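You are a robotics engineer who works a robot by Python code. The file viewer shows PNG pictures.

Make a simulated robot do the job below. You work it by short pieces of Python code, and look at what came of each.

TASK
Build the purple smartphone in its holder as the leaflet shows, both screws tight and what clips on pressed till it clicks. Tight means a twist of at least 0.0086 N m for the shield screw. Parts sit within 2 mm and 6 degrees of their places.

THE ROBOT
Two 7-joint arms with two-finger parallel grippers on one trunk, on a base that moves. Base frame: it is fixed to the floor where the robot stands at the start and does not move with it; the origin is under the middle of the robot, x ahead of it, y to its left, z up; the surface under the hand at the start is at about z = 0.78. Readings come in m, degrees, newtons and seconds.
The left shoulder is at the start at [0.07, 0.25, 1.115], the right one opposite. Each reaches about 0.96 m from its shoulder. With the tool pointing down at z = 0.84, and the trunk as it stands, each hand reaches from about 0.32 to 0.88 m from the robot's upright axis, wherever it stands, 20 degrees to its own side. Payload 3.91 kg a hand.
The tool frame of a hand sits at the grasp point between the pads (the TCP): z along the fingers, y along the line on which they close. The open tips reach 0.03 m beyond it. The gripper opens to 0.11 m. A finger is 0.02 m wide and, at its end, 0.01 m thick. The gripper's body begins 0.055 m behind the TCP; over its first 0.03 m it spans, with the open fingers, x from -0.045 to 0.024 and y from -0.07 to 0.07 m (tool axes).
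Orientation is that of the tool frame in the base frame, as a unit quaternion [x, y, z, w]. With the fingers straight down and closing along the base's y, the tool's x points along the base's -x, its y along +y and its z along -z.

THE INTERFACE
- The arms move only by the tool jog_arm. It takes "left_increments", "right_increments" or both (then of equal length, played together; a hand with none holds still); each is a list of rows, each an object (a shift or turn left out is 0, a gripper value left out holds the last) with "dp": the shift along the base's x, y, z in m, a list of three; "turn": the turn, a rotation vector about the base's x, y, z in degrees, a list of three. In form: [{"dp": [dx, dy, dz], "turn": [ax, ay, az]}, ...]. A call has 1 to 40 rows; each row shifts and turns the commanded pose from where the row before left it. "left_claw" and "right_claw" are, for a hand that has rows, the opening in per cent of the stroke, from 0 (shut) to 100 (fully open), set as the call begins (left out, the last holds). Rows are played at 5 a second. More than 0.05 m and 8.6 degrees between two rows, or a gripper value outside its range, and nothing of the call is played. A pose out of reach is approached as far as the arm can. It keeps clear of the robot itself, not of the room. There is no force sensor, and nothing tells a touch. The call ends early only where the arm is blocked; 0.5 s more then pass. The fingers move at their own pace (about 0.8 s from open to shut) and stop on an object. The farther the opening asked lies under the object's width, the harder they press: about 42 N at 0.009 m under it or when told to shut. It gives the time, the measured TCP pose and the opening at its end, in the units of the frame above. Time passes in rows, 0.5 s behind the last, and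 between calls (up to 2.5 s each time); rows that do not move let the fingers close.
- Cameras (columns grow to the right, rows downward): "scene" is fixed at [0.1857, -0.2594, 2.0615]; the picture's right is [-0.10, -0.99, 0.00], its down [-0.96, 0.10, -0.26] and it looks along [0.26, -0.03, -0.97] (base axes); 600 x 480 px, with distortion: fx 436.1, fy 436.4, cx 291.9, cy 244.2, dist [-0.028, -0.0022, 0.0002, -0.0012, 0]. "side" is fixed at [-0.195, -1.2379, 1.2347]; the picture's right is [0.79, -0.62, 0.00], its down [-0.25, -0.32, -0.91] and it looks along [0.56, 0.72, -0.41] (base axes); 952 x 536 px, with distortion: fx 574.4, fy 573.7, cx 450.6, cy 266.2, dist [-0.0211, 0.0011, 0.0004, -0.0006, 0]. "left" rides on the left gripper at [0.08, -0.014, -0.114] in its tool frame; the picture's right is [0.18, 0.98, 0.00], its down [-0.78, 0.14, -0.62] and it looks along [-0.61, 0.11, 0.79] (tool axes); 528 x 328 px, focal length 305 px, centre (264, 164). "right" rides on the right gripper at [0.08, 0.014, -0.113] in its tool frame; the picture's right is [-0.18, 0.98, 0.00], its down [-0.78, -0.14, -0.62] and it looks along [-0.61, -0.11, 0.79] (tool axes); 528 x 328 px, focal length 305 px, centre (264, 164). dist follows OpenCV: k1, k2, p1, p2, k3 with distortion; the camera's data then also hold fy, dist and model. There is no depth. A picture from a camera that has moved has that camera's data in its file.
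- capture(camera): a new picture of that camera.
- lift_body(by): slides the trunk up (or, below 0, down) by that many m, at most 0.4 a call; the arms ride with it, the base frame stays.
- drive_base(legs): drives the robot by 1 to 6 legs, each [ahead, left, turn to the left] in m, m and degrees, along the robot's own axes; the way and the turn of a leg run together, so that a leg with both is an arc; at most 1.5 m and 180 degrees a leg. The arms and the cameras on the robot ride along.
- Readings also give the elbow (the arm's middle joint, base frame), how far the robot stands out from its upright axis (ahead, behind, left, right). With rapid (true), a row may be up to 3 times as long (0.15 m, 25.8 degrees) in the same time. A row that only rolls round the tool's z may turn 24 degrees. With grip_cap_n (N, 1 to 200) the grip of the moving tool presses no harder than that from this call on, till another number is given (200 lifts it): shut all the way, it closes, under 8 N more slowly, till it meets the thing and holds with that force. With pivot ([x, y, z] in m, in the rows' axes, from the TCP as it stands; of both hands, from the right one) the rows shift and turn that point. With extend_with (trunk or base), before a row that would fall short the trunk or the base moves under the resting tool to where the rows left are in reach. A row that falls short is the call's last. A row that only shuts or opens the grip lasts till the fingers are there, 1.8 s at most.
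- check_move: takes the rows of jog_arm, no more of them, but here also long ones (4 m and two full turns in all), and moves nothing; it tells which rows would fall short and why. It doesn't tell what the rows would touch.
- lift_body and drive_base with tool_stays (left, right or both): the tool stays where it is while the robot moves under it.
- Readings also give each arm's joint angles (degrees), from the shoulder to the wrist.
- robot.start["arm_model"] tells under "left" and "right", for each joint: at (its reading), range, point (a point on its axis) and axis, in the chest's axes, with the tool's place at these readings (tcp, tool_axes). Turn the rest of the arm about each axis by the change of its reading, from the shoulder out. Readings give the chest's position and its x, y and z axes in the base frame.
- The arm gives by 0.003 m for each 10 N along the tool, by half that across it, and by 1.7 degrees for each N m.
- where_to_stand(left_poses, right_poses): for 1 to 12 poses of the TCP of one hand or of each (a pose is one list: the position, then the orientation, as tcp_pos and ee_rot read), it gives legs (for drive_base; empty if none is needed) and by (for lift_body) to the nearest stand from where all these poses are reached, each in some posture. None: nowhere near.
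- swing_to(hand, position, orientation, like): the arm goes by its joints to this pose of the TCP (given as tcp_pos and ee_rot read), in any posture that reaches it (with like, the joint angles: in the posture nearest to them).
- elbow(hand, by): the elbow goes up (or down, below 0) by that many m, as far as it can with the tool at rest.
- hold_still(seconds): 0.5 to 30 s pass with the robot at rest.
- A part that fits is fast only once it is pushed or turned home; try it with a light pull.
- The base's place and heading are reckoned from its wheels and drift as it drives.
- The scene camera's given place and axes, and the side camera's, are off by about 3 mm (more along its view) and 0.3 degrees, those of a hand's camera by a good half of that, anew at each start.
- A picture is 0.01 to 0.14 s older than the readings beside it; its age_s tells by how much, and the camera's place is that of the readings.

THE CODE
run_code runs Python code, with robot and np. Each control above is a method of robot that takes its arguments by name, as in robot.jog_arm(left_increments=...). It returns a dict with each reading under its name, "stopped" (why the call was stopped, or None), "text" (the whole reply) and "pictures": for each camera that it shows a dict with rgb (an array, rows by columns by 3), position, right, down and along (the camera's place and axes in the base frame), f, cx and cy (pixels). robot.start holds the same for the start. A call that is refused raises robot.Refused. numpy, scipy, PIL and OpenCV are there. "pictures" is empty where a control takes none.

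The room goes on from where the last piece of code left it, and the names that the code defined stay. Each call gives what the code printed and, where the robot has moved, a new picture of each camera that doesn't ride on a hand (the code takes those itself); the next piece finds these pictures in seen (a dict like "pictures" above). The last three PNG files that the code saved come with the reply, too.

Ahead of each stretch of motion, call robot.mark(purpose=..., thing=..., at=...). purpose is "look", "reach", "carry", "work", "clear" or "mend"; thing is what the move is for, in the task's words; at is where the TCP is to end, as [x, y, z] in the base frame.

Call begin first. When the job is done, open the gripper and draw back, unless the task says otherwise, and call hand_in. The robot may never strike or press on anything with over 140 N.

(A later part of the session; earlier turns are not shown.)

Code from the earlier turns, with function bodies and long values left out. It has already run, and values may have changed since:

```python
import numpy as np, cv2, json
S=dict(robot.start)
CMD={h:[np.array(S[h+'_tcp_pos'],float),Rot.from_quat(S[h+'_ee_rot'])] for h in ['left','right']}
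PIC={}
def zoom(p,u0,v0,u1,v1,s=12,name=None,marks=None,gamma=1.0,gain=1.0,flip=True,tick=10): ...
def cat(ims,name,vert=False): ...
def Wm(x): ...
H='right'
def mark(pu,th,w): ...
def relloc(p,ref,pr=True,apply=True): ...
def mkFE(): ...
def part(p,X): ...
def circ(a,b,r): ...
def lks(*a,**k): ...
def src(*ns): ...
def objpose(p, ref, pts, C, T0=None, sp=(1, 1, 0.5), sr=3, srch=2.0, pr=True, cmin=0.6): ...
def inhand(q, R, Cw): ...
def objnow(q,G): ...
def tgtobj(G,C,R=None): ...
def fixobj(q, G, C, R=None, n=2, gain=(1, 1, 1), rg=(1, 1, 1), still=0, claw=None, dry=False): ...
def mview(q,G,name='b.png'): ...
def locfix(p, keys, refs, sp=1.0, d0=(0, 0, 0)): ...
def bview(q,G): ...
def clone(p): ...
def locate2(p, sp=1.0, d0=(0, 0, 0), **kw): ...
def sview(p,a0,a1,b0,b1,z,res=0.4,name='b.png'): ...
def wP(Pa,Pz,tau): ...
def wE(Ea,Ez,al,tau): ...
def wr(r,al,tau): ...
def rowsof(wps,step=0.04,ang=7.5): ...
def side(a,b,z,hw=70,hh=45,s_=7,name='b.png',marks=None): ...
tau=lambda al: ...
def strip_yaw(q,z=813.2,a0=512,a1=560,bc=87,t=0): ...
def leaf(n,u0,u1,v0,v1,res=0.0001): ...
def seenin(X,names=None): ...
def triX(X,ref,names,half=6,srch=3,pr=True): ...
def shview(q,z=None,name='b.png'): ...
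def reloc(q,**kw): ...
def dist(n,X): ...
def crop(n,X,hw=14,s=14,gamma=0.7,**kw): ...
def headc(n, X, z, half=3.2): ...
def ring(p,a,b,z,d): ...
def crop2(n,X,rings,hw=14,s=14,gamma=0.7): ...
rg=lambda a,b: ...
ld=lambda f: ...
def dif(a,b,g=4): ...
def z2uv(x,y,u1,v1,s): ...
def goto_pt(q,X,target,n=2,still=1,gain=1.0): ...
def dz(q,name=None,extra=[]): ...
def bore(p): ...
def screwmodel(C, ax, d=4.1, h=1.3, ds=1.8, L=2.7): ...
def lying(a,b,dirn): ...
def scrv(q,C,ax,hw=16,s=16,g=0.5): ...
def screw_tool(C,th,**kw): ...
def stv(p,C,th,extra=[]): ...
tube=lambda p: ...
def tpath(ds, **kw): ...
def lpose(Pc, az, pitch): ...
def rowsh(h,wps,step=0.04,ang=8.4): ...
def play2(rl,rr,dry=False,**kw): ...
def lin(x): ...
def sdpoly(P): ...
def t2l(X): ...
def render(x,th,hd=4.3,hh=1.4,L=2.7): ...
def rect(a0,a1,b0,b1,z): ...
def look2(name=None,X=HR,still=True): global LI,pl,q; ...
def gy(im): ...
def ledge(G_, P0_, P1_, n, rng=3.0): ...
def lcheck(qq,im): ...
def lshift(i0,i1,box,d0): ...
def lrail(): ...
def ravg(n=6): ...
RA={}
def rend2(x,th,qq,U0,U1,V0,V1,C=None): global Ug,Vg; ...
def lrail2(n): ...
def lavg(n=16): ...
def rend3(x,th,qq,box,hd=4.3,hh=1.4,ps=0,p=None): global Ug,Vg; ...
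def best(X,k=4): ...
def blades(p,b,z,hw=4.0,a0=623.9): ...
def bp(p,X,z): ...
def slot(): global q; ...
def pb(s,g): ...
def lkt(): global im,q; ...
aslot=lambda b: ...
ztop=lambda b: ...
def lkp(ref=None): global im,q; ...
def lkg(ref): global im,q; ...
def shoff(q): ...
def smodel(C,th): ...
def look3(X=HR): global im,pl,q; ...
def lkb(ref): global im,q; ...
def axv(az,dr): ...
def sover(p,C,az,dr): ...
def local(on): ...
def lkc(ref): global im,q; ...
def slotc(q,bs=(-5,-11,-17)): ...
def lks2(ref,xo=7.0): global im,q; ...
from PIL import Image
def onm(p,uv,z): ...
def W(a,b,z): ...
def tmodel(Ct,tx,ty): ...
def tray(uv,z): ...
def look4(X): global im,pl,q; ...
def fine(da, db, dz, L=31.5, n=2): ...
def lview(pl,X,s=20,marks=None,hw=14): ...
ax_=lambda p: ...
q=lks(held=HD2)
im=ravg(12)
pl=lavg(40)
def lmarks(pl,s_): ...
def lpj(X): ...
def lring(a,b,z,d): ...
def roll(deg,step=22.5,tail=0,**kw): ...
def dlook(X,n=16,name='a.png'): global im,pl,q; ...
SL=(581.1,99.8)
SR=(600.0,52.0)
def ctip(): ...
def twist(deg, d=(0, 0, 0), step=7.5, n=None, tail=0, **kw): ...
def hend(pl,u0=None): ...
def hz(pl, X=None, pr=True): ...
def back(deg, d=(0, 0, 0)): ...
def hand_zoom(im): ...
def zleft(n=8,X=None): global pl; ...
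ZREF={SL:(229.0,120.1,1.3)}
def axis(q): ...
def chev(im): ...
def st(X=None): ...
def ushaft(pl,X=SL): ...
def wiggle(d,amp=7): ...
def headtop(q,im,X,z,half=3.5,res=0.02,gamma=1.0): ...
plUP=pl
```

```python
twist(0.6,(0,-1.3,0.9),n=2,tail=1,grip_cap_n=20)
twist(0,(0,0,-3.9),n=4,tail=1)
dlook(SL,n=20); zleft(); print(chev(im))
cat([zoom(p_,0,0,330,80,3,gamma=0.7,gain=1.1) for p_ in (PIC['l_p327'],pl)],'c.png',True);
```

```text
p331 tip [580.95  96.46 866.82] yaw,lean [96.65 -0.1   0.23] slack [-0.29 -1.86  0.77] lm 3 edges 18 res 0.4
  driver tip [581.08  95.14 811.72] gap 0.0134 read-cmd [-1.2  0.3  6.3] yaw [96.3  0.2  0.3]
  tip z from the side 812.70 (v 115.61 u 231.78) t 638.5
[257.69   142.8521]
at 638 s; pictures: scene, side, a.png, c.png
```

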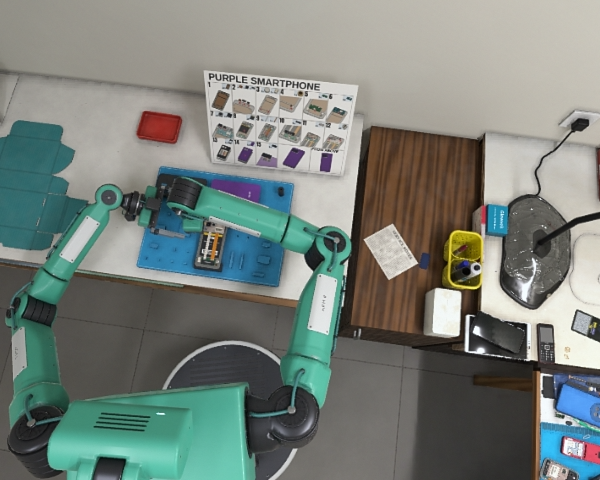

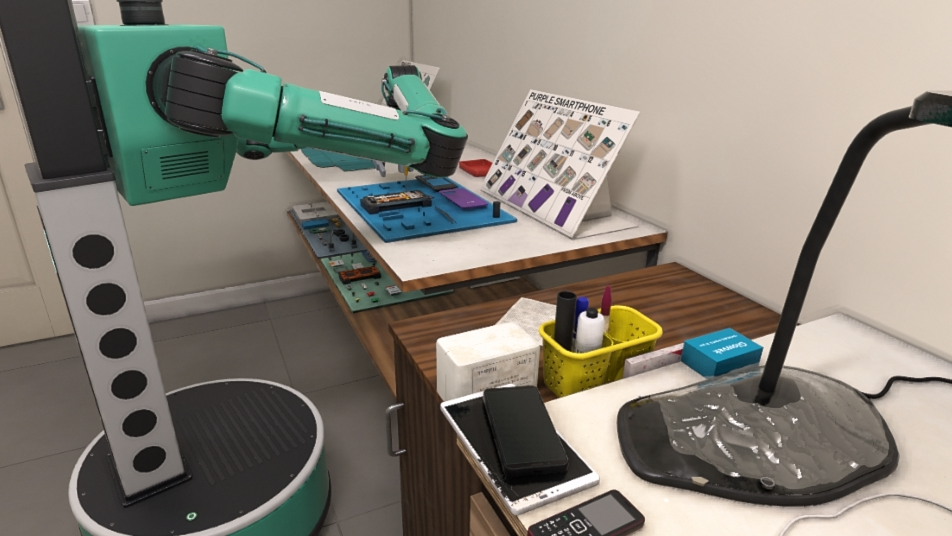

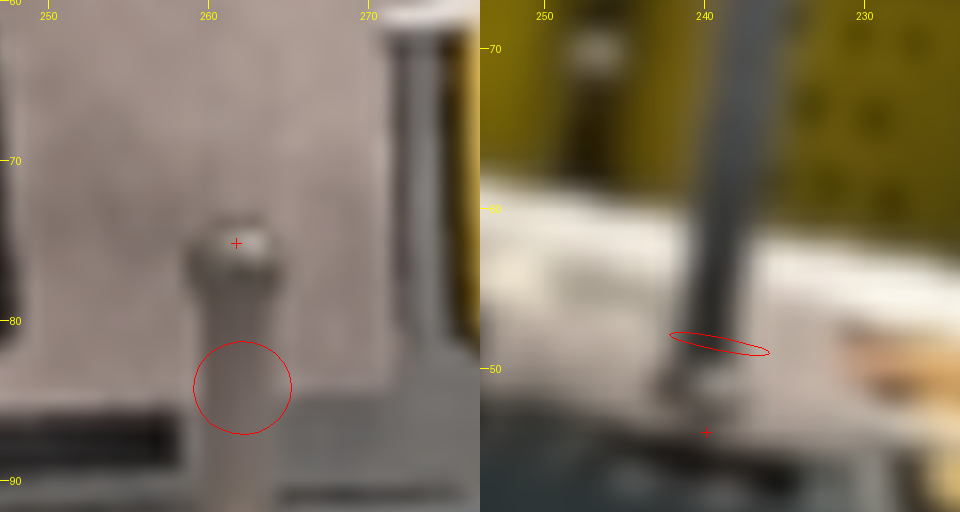

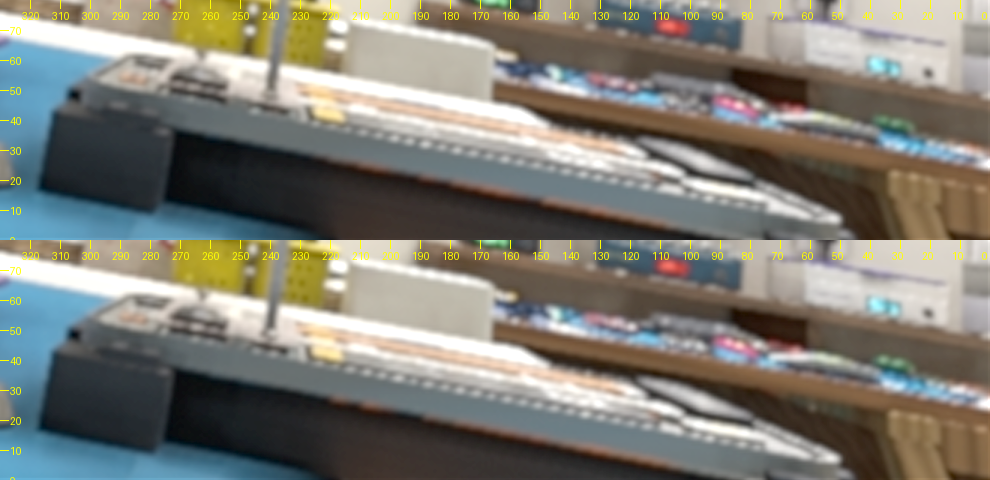

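```python
print(S["right joints allow a turn about the tool's z of"],S['right_joint angles'])
for d_ in (5,10,20,30,45):
    r=robot.check_move(right_increments=[{'dp':[0,0,0],'turn':[0,0,-5]}]*(d_//5)); print(d_,r['text'][:300])
q2=relloc(dict(q),PIC['p327'])
pcx=dict(q); pcx['cmd']=PIC['p327']['cmd']; relloc(pcx,PIC['p327'])
print(robot.start['arm_model']['right'])
```

```text
[10.0, -340.0] [72.5, 20.7, -71.0, 94.3, -106.1, 102.9, 166.5]
5 every row is in reach
10 every row is in reach
20 every row is in reach
30 right hand would fall short: row 6 (row 6: joint 3, 7 at its end (1 is at the shoulder); short by 0.001 m and 5.0 degrees; another posture of the arm reaches the last pose; with extend_with the robot looks for a place from which the rows are in reach)
45 right hand would fall short: row 6, 7, 8, 9 (row 6: joint 3, 7 at its end (1 is at the shoulder); short by 0.001 m and 5.0 degrees; another posture of the arm reaches the last pose; with extend_with the robot looks for a place from which the rows are in reach)
 rel: n 144 med 1.15 tip [580.59 100.13 867.39] lean [96.47  0.28  0.45] moved [-0.38 -0.09  0.39] slack [-0.37  1.22  0.39]
 rel: n 144 med 1.18 tip [580.58 100.13 867.39] lean [96.47  0.29  0.45] moved [-0.39 -0.09  0.39] slack [-0.39 -0.09  0.39]
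{'at': [81.2, 59.92, -55.25, 121.95, -78.98, 115.17, -116.89], 'range': [[-66.0, 170.0], [-23.0, 147.0], [-147.0, 147.0], [2.0, 144.0], [-164.0, 164.0], [-115.0, 115.0], [-172.0, 172.0]], 'point': [[0.0657, -0.174, 0.0006], [0.0657, -0.2496, 0.0007], [0.1252, -0.3535, -0.0083], [0.2797, -0.5875, -0.02], [0.3446, -0.5022, 0.0342], [0.4468, -0.2991, 0.1418], [0.4472, -0.2991, 0.0868]], 'axis': [[0.0, -1.0, 0.0003], [-0.1492, -0.0003, -0.9888], [0.4956, -0.8654, -0.0745], [-0.3652, -0.2854, 0.8861], [0.4064, 0.8075, 0.4275], [-0.8919, 0.4522, -0.0063], [0.0068, -0.0006, -1.0]], 'slides': [False, False, False, False, False, False, False], 'tcp': [0.4481, -0.2992, -0.0482], 'tool_axes': [[-1.0, 0.0, -0.0068], [0.0, 1.0, -0.0006], [0.0068, -0.0006, -1.0]]}
at 638 s; pictures: scene, side
```

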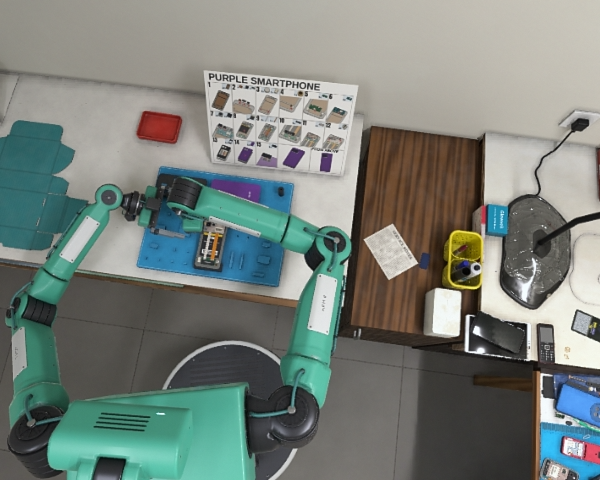

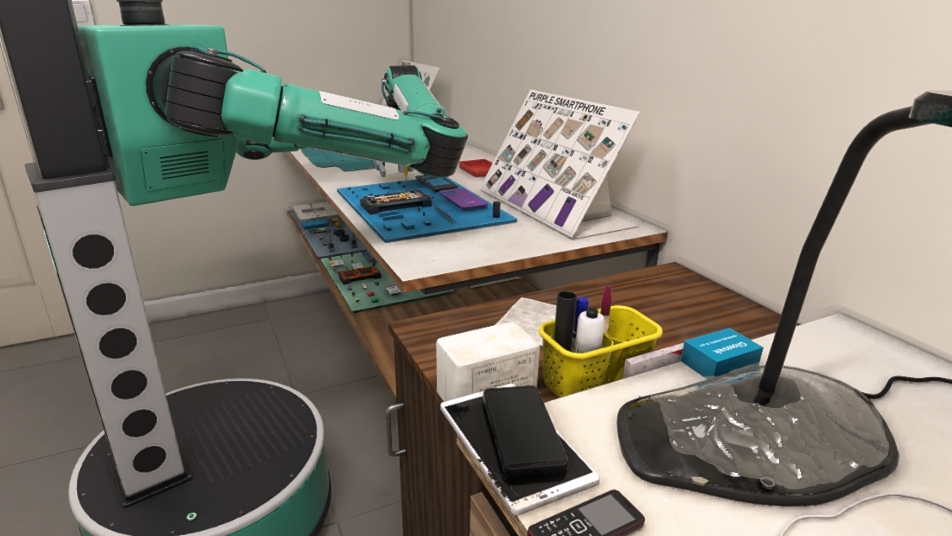

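```python
mark('work','left shield screw',(CMD[H][0],CMD[H][1]))
twist(0,(0,0.9,0.4),n=1,tail=1,grip_cap_n=2)
z0,c0=st()
for i in range(2):
    roll(-7,step=3.5); z,c=st()
    if abs(c[0]-c0[0])>0.8 or S['right_finger_gap']>0.0142 or z>z0+0.5: break
print(S['right_joint angles'],S['stopped'])
dlook(SL);
cat([zoom(i_,235,95,285,185,6,flip=False,gamma=0.7) for i_ in (RA['p326'],RA['p331'],im)],'b.png');
```

```text
tip z from the side 812.72 (v 115.65 u 231.78) t 639.0
     yaw 97 gap 13.9 chevron [257.74 142.83] lag -0.34
  tip z from the side 812.39 (v 115.20 u 231.73) t 640.0
     yaw 90 gap 14.1 chevron [256.25 143.54] lag -0.34
[70.9, 20.0, -68.5, 94.1, -107.5, 105.1, 173.0] None
  p332 tip [580.98 100.24 866.78] yaw,lean [89.46 -0.1   0.15] slack [-0.26  1.02  0.33] lm 17 edges 34 res 0.41
  driver tip [580.91  98.82 811.67] gap 0.0141 read-cmd [-1.  -0.5  5.6] yaw [89.3 -0.1 -0.1]
at 641 s; pictures: scene, side, a.png, b.png
```

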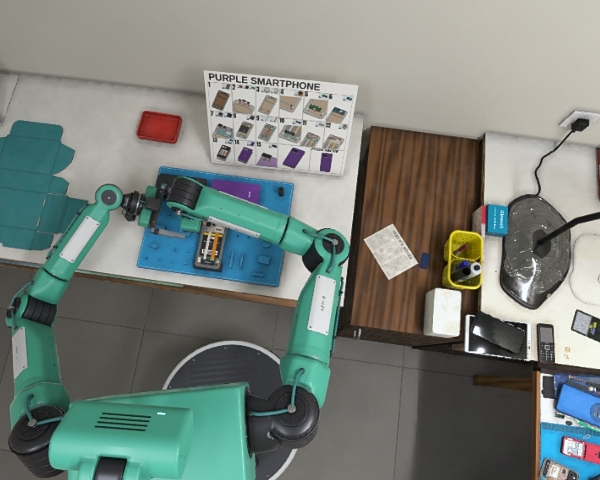

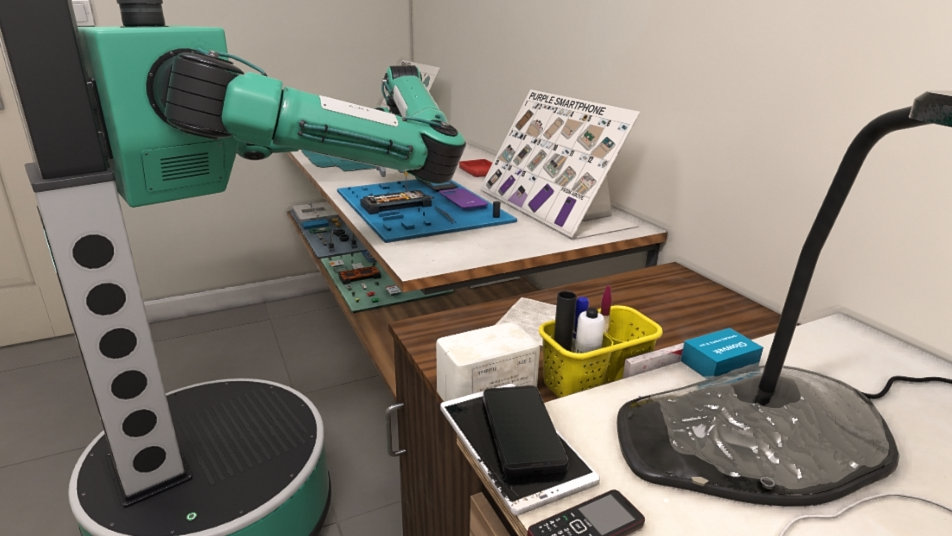

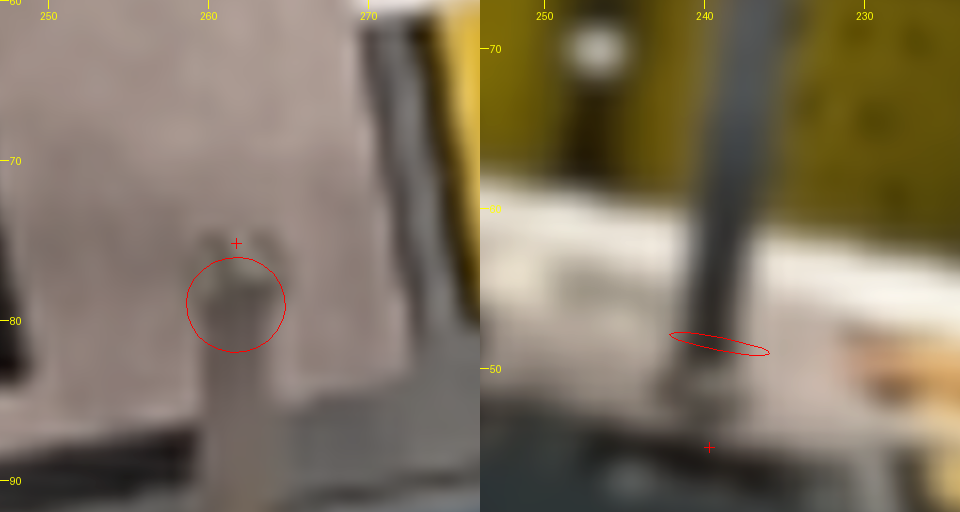

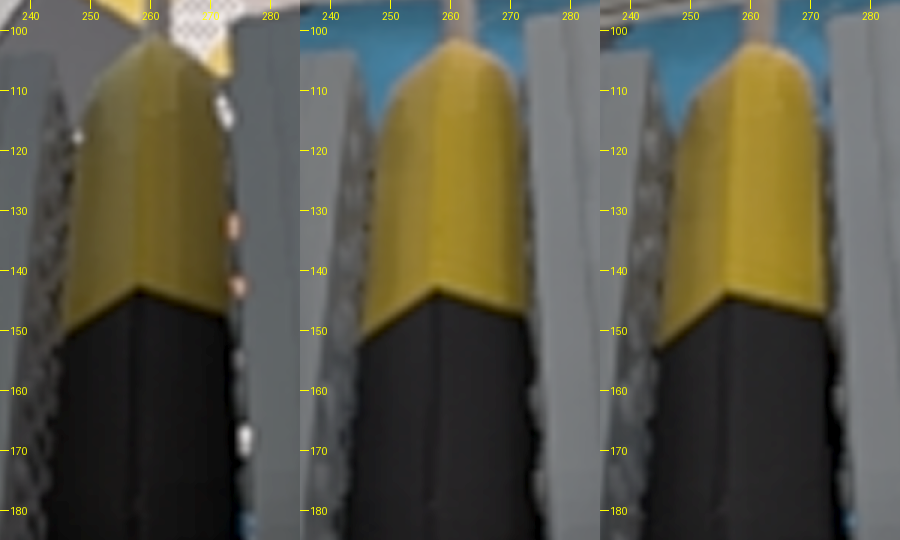

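```python
roll(6,step=6); roll(4,step=4,grip_cap_n=10)
twist(0,(0,0,2.6),n=3,tail=1)
z,c=st()
dlook(SL);
cat([zoom(p_,130,0,330,80,5,gamma=0.7,gain=1.1) for p_ in (PIC['l_p327'],pl)],'b.png',True);
```

```text
tip z from the side 814.47 (v 117.82 u 231.10) t 642.6
     yaw 100 gap 13.6 chevron [256.18 143.58] lag -0.42
  p333 tip [580.77 100.74 868.7 ] yaw,lean [99.28 -0.06  0.16] slack [-0.46  1.53 -0.36] lm 17 edges 35 res 0.66
  driver tip [581.02  99.37 813.59] gap 0.0136 read-cmd [-0.8  0.4  5.1] yaw [99.2  0.  -0.2]
at 643 s; pictures: scene, side, a.png, b.png
```

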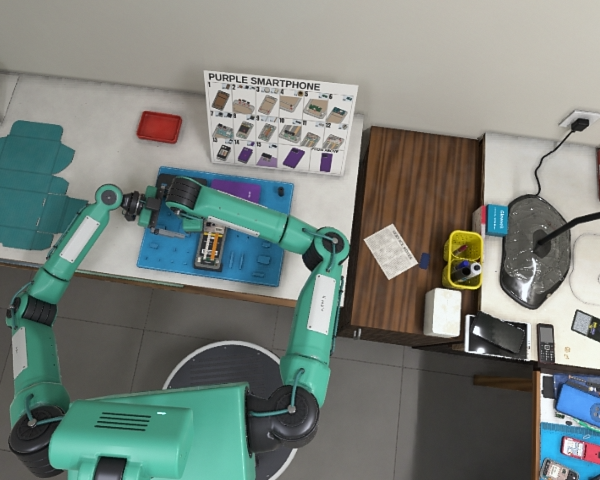

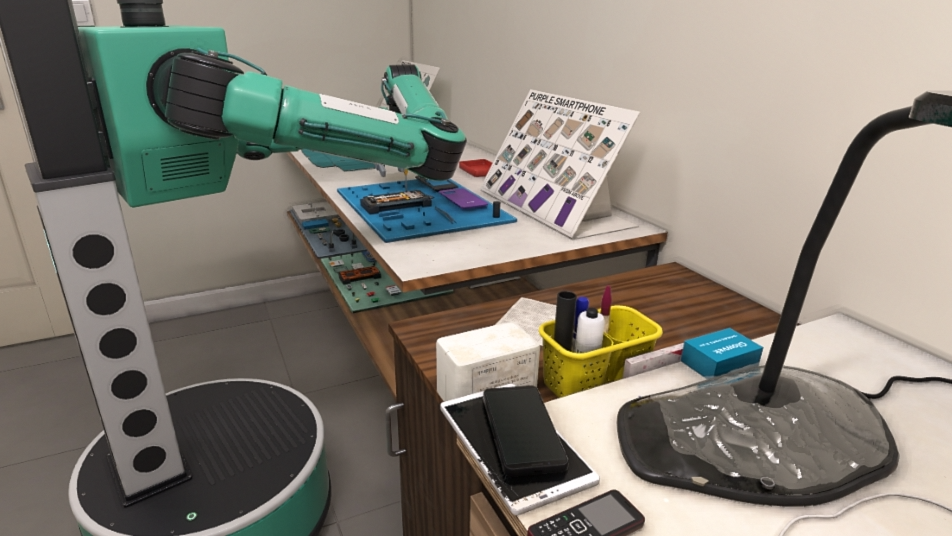

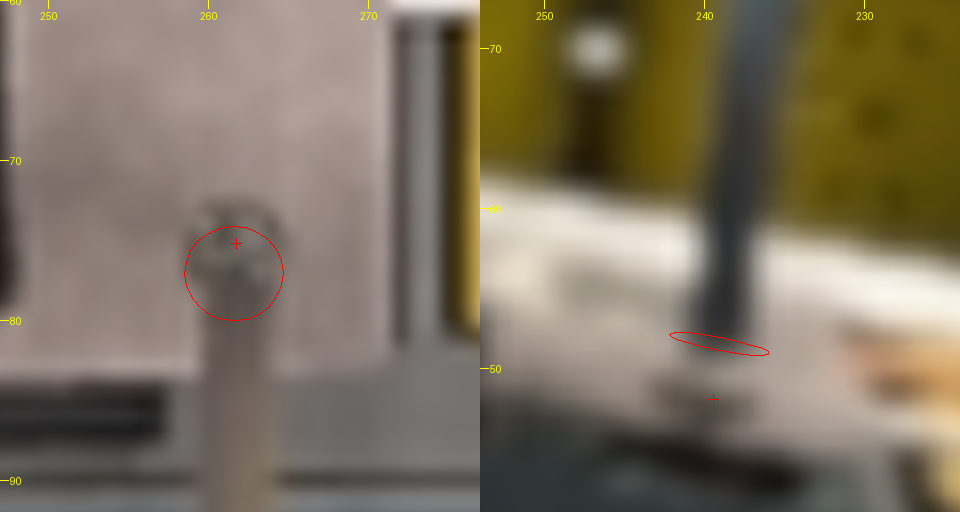

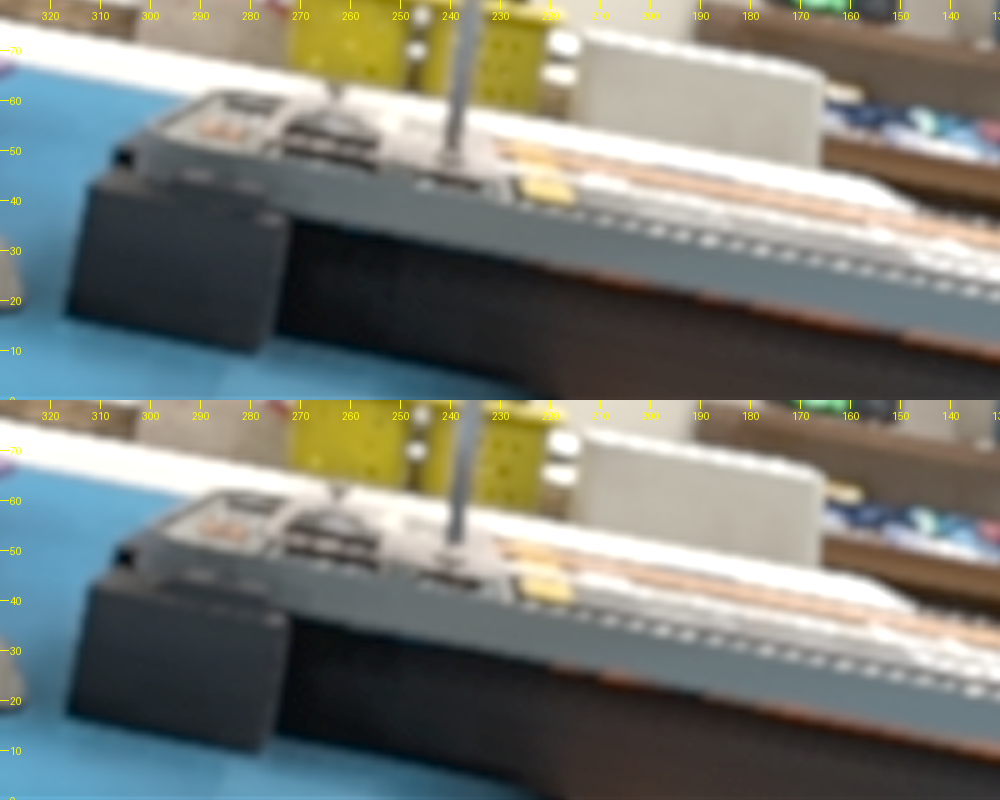

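```python
XD=tray((261.9,76.0),84.8); print(XD); t=part(q,XD); print(t); WAND=np.array([XD[0]-1.3,XD[1]-0.25])
dv=np.array([SR[0]-0.3,SR[1],822.0])-t
mark('work','right shield screw',(CMD[H][0]+Wm(dv),CMD[H][1]))
twist(0,(0,0,6),n=1); twist(81,(dv[0],dv[1],dv[2]-6),n=10,tail=1)
dlook(SR,n=30); print(hz(pl,SR),ushaft(pl,SR),lpj([600,52,814.3]),chev(im))
cat([headtop(q,im,SR,815.7),headtop(PIC['p259'],RA['p259'],SR,815.7)],'b.png');
```

```text
[ 1.1121 -0.0262 84.8   ]
[580.9237  99.8066 813.8922]
  p334 tip [599.03  51.31 877.43] yaw,lean [-179.43   -0.01   -0.  ] slack [-1.41 -0.06  0.27] lm 8 edges 27 res 0.28
  driver tip [600.13  51.35 822.63] gap 0.0136 read-cmd [-0.6 -1.   4.6] yaw [-179.5   -0.1    0.1]
  handle v 126.31 shaft u 258.42
code440:6: RuntimeWarning: invalid value encountered in scalar divide
  row=g[r_,u-6:u+7]; w_=np.clip(np.percentile(row,85)*0.85-row,0,None); uu=u-6+(w_*np.arange(13)).sum()/w_.sum()+0.5; o.append(uu+(r_+0.5-lpj([X[0],X[1],814.3])[1])*0.14)
(np.float64(126.31366013993346), np.float64(258.4232845765496)) nan [261.8878  61.4984] [256.2769 143.632 ]
at 647 s; pictures: scene, side, a.png, b.png
```

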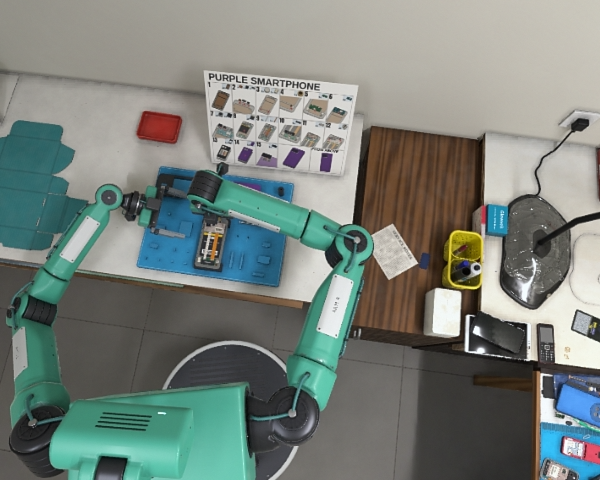

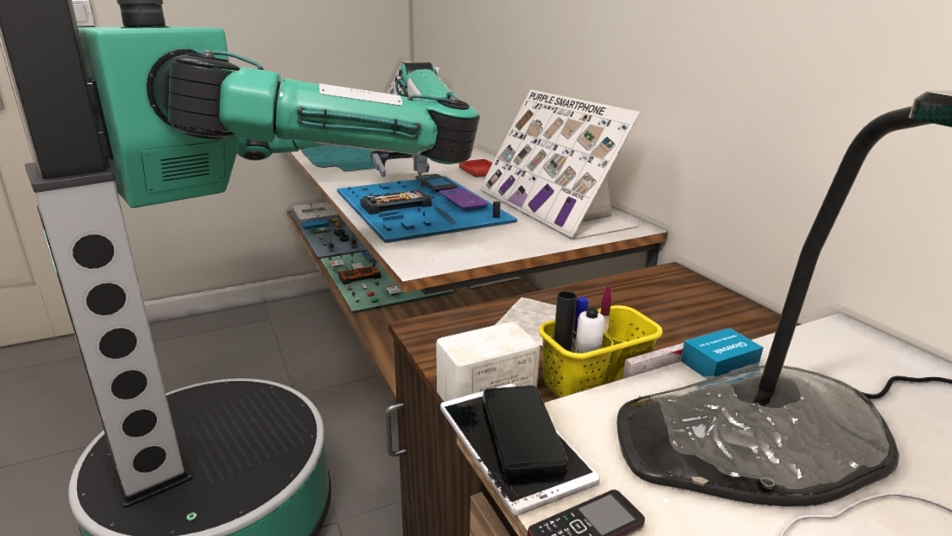

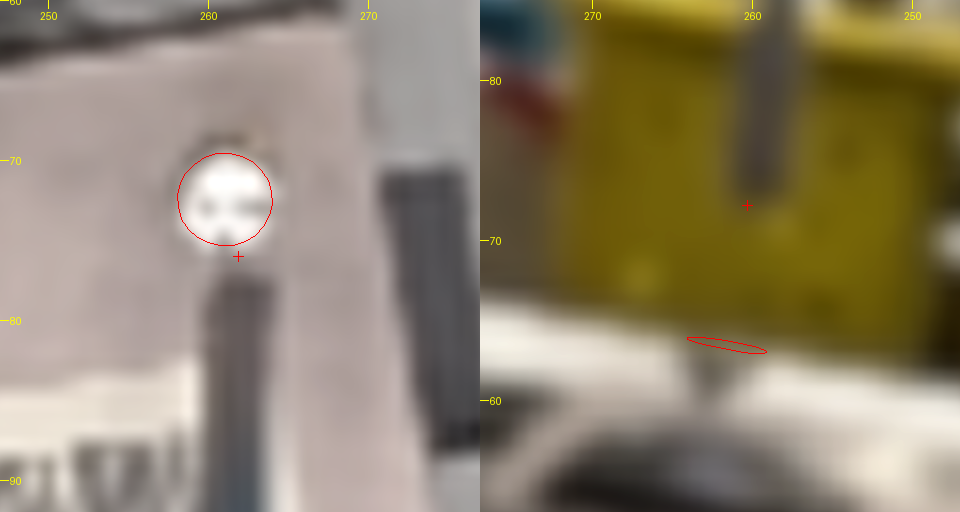

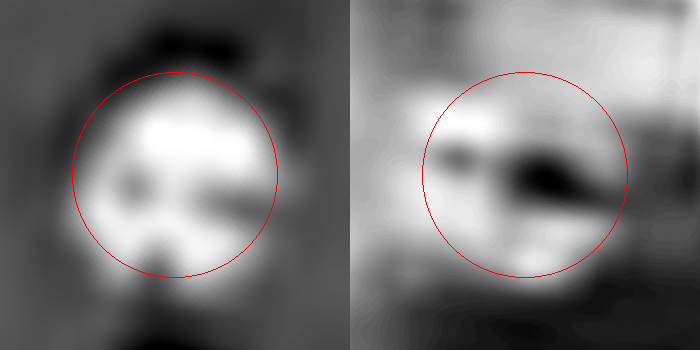

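```python
SR=(599.9,52.0)
XD=tray((261.9,77.3),84.8); print(XD,part(q,XD)); WAND=np.array([XD[0]-1.3,XD[1]-0.25])
print(lpj([599.9,52,815.8]),lpj([599.9,52,825.8]),lpj([600.9,52,815.8]),S["right joints allow a turn about the tool's z of"])
ZREF[SR]=(258.42,126.31-(822.6-816.48)*1.15,1.15)
def ushaftR(pl,z):
    # column of the shaft a little above its end, against the yellow basket
    u,v=lpj([SR[0],SR[1],z+5]); u=int(round(u)); v=int(round(v)); g=pl['rgb'].astype(float); o=[]
    for r_ in (v-1,v,v+1):
        row=g[r_,u-6:u+7,2]-0.3*g[r_,u-6:u+7,1]; w_=np.clip(row-np.percentile(row,20)-0.25*(row.max()-np.percentile(row,20)),0,None); o.append(u-6+(w_*np.arange(13)).sum()/w_.sum())
    return np.mean(o)-(lpj([SR[0],SR[1],z+5])[0])
print(ushaftR(pl,822.6)/1.19)
t0=part(q,XD); c0_=ctip(); roll(162.5)
twist(0,c0_+np.array([SR[0]-t0[0]+0.3,SR[1]-t0[1],818.0-t0[2]])-ctip(),n=2,tail=1)
dlook(SR,n=30); z=zleft(8,SR); print(ushaftR(pl,z)/1.19)
```

```text
[ 0.221  -0.1928 84.8   ] [599.2386  51.5044 822.628 ]
[261.4538  63.3963] [259.3917  76.0712] [262.6675  63.6223] [90.0, -250.0]
0.05615443310107214
  p335 tip [599.46  53.07 872.82] yaw,lean [-17.17   0.12  -0.16] slack [0.05 0.03 0.29] lm 12 edges 22 res 0.38
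  driver tip [599.31  52.79 818.02] gap 0.0136 read-cmd [-0.9  0.3  4.4] yaw [-17.3  -0.   -0.3]
  tip z from the side 818.19 (v 121.20 u 258.22) t 649.8
-0.0901191110672301
at 650 s; pictures: scene, side, a.png
```

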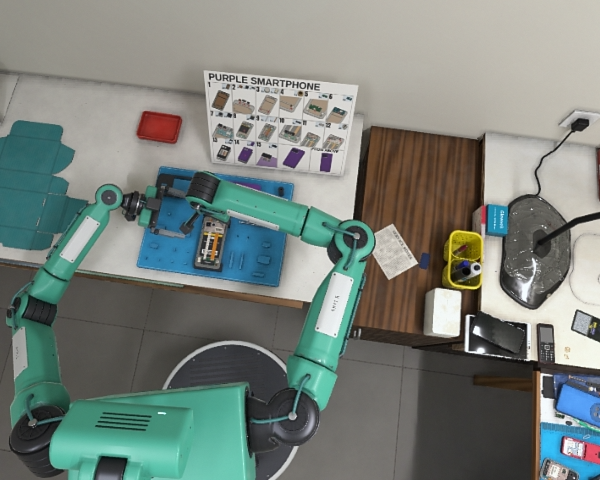

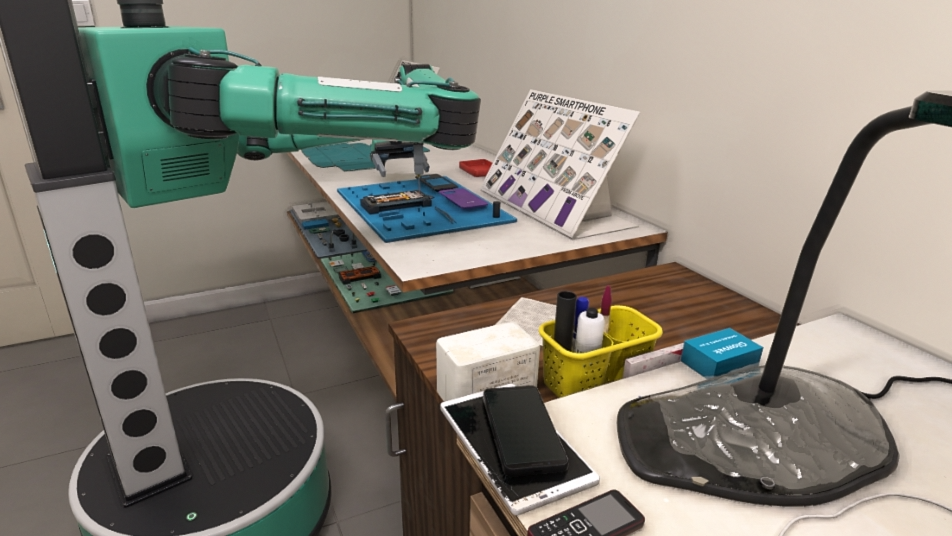

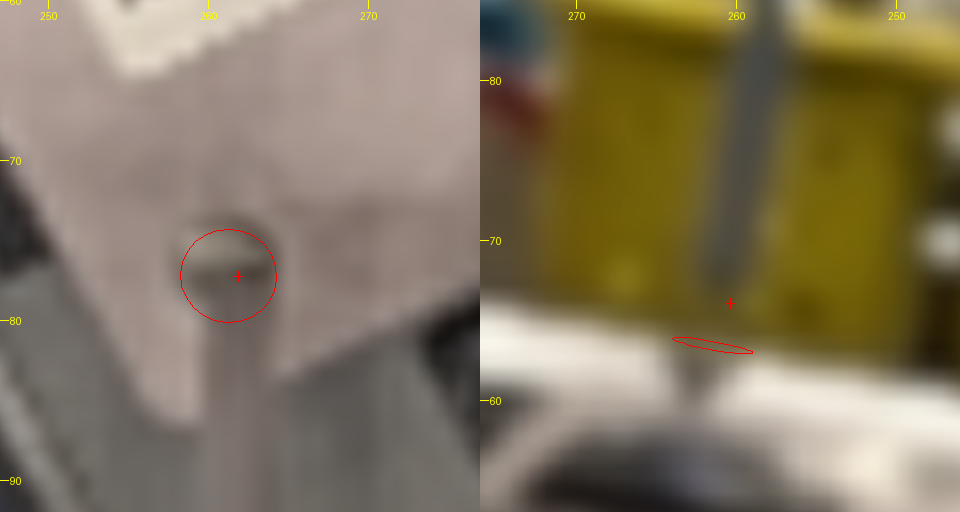

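```python
twist(0,(0.55,-0.7,-1.3),n=2,tail=1)
dlook(SR,n=30); z=zleft(8,SR); print(ushaftR(pl,z)/1.19)
```

```text
p336 tip [600.19  51.86 871.52] yaw,lean [-17.18   0.19  -0.17] slack [ 0.22 -0.48  0.29] lm 12 edges 20 res 0.32
  driver tip [600.11  51.58 816.72] gap 0.0136 read-cmd [-0.1 -0.   4.8] yaw [-17.3  -0.   -0.3]
  tip z from the side 816.59 (v 119.45 u 258.80) t 651.0
0.9730567129977049
at 651 s; pictures: scene, side, a.png
```

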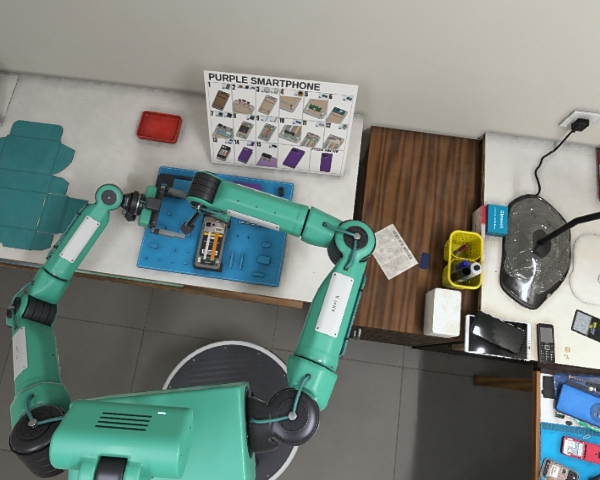

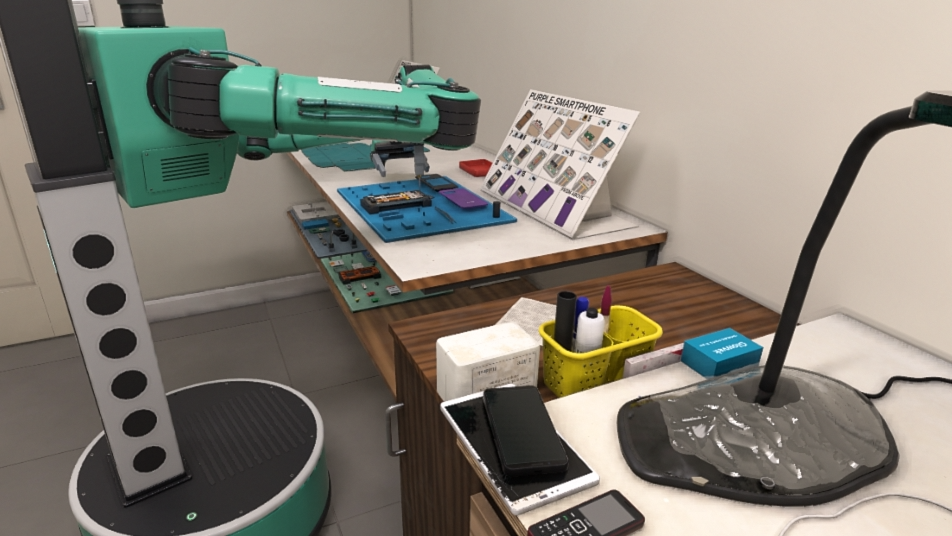

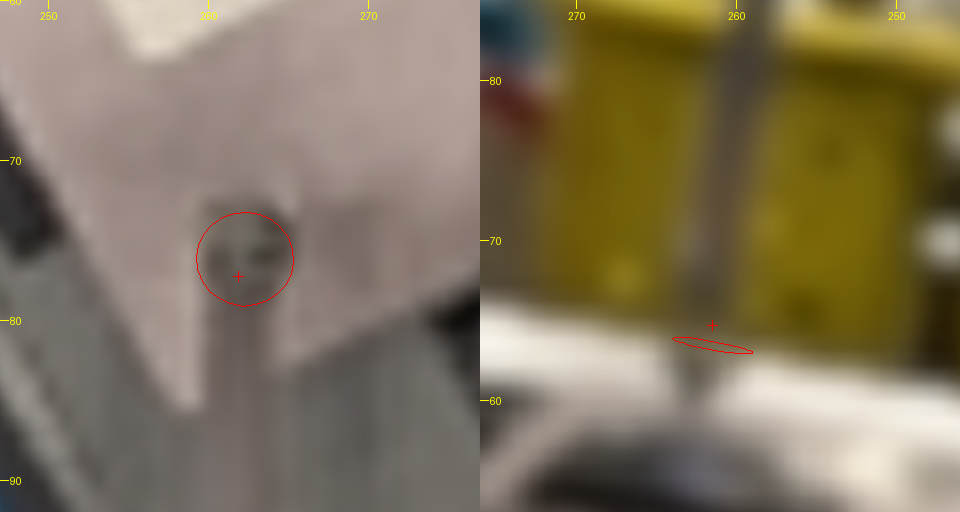

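```python
twist(0,(-0.2,0.2,-2.2),n=3); z=zleft(8,SR)
if z>815.2:
    wiggle((-0.25,0.3,-0.3),5); z=zleft(8,SR)
dlook(SR,n=20); print(ushaftR(pl,z)/1.19)
```

```text
tip z from the side 814.99 (v 117.62 u 258.77) t 651.8
  p337 tip [600.17  52.22 870.04] yaw,lean [-17.17   0.22  -0.18] slack [ 0.41 -0.31  1.01] lm 12 edges 22 res 0.35
  driver tip [600.11  51.93 815.24] gap 0.0136 read-cmd [-0.6 -0.6  5.5] yaw [-17.3   0.1  -0.5]
0.8631475897624293
at 652 s; pictures: scene, side, a.png
```

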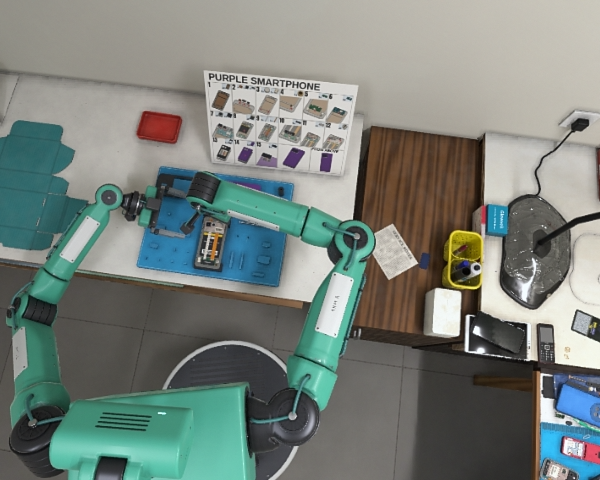

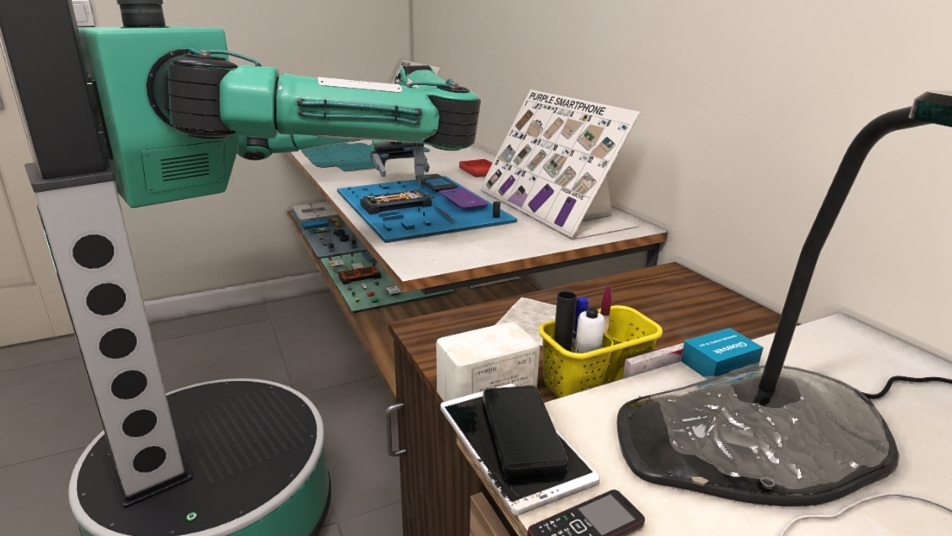

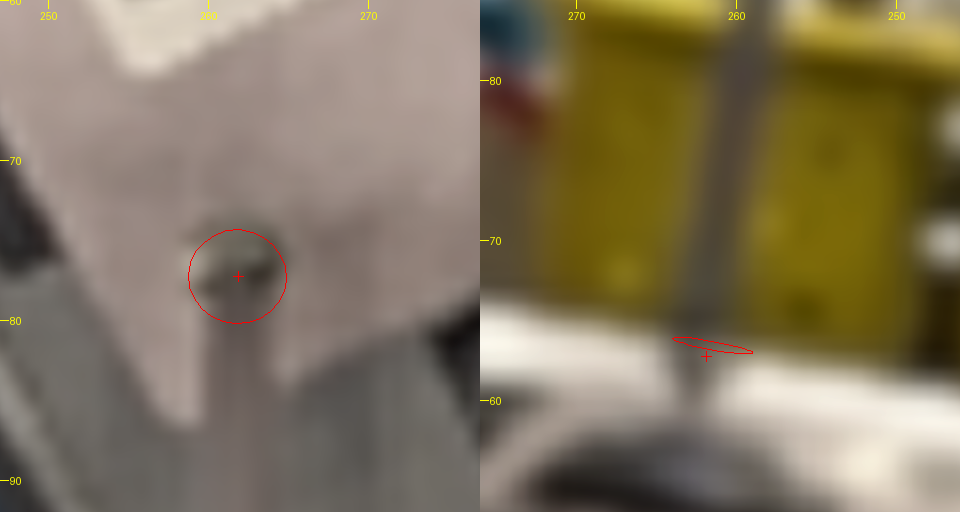

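```python
wiggle((-0.2,0.05,-1.0),8); z=zleft(8,SR)
dlook(SR,n=20); print(ushaftR(pl,z)/1.19)
```

```text
tip z from the side 814.09 (v 116.59 u 258.87) t 653.4
  p338 tip [600.14  52.4  869.96] yaw,lean [-17.05   0.31  -0.14] slack [ 0.57 -0.18  1.92] lm 12 edges 22 res 0.34
  driver tip [600.17  52.15 815.16] gap 0.0136 read-cmd [-0.4 -0.5  6.5] yaw [-17.3  -0.   -0.3]
0.8846643246086086
at 654 s; pictures: scene, side, a.png
```

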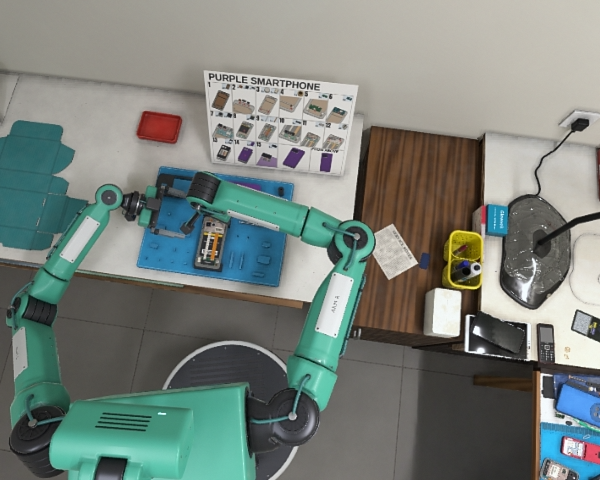

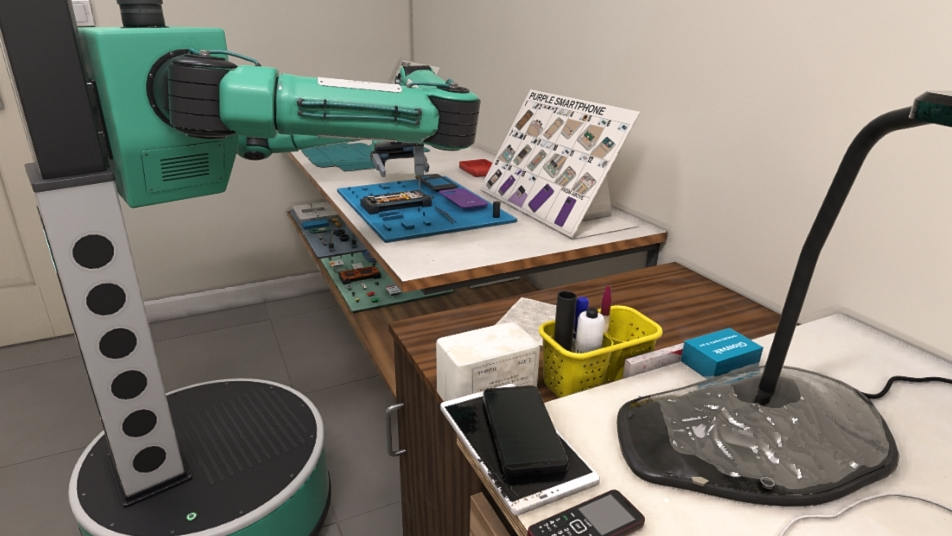

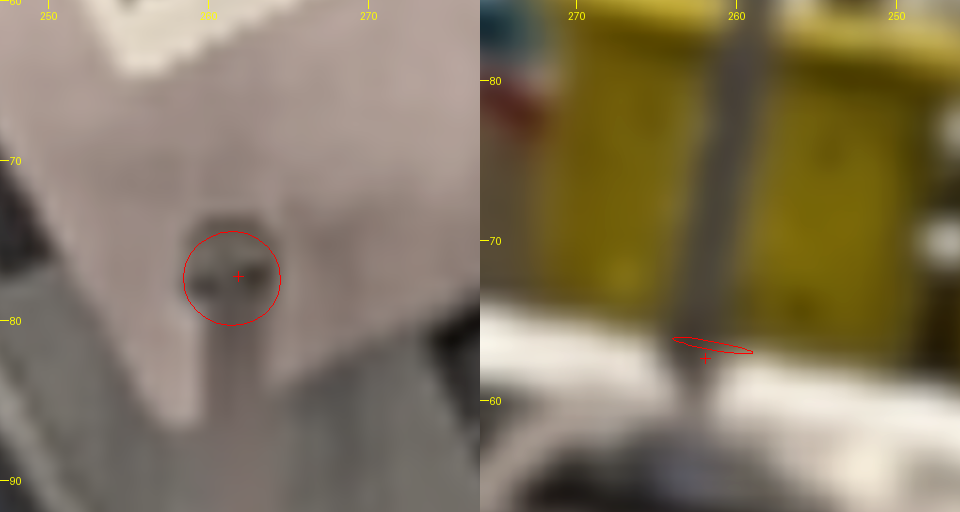

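```python
ks=['p334','p335','p336','p337','p338']
cat([zoom(PIC['l_'+k],243,95,271,140,s=7,gamma=0.9) for k in ks],'a.png')
for k in ks:
    y=hend(PIC['l_'+k]); print(k,np.sort(y[108:134,249:266],1)[:,-3:].mean(1).round(2), hz(PIC['l_'+k],SR,False), chev(RA[k]))
```

```text
p334 [0.12 0.12 0.12 0.11 0.11 0.12 0.14 0.14 0.15 0.15 0.15 0.15 0.15 0.16 0.15 0.16 0.15 0.21 0.42 0.68 0.85 0.92 0.92 0.92 0.93 0.96] (np.float64(126.31366013993346), np.float64(258.4232845765496)) [256.2769 143.632 ]
p335 [0.12 0.12 0.11 0.11 0.11 0.12 0.13 0.15 0.15 0.15 0.14 0.16 0.25 0.48 0.7  0.82 0.87 0.89 0.9  0.91 0.92 0.95 0.9  0.73 0.49 0.28] (np.float64(121.18798622760679), np.float64(258.2137566863256)) [256.1107 143.6512]
p336 [0.12 0.12 0.13 0.12 0.12 0.12 0.14 0.15 0.15 0.15 0.19 0.39 0.62 0.77 0.84 0.87 0.87 0.89 0.92 0.94 0.94 0.83 0.61 0.35 0.16 0.08] (np.float64(119.46521786892974), np.float64(258.79511505478354)) [256.0384 143.6383]
p337 [0.12 0.12 0.12 0.12 0.12 0.13 0.14 0.15 0.16 0.3  0.56 0.77 0.88 0.92 0.94 0.94 0.96 0.95 0.94 0.86 0.64 0.37 0.2  0.09 0.06 0.01] (np.float64(117.07999810616904), np.float64(258.74387162949597)) [256.0725 143.7019]
p338 [ 0.12  0.12  0.12  0.12  0.12  0.13  0.13  0.15  0.17  0.35  0.62  0.8   0.9   0.91  0.91  0.93  0.94  0.94  0.93  0.85  0.63  0.35  0.19  0.08  0.04 -0.02] (np.float64(116.79515794310167), np.float64(258.9086175935214)) [255.9873 143.6928]
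at 654 s; pictures: a.png
```

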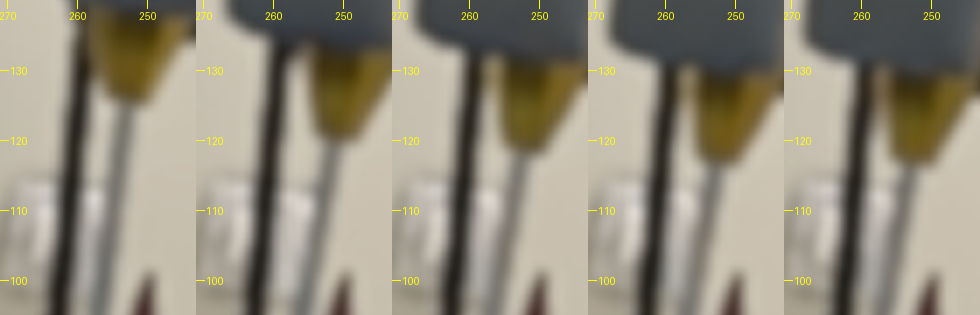

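```python
def hzR(pl):
    y=hend(pl)[104:134,246:262]; prof=np.sort(y,1)[:,-3:].mean(1); k=np.argmax(prof>0.53); vv=104+k-1+(0.53-prof[k-1])/(prof[k]-prof[k-1])
    row=np.clip(y[k+2]-0.3,0,None); return vv,246+(row*np.arange(16)).sum()/row.sum()
for k in ks: print(k,np.round(hzR(PIC['l_'+k]),2))
vR,uR=hzR(PIC['l_p338'])
def zR(n=8):
    global pl
    pl=lavg(n); v,u=hzR(pl); z=815.75+(v-vR-0.163*(u-uR))/1.17; print('  tip z from the side %.2f'%z,'a offset %.2f'%(ushaftR(pl,z)/1.19-0.9),'t',S['clock']); return z
XD=tray((261.9,77.3),84.25); WAND=np.array([XD[0]-1.3,XD[1]-0.25]); print(XD,axis(q))
twist(0,(0.8,-0.75,0),n=1,grip_cap_n=6)
roll(-228,step=15,tail=1); zR()
dlook(SR,n=20); print(axis(q),chev(im))
```

```text
p334 [126.42 252.19]
p335 [121.22 250.01]
p336 [119.61 251.38]
p337 [117.87 251.63]
p338 [117.67 251.94]
[ 0.4403 -0.1484 84.25  ] [599.2753  52.8887 814.2489]
  tip z from the side 815.30 a offset -0.20 t 657.7
  p339 tip [599.81  52.54 869.24] yaw,lean [115.03  -0.02   0.26] slack [-0.55  0.71  1.2 ] lm 13 edges 48 res 0.24
  driver tip [600.12  52.45 814.98] gap 0.0136 read-cmd [-1.8  0.5  7.3] yaw [114.9   0.1  -0. ]
[600.1203  51.508  813.5297] [256.2556 143.5994]
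at 658 s; pictures: scene, side, a.png
```

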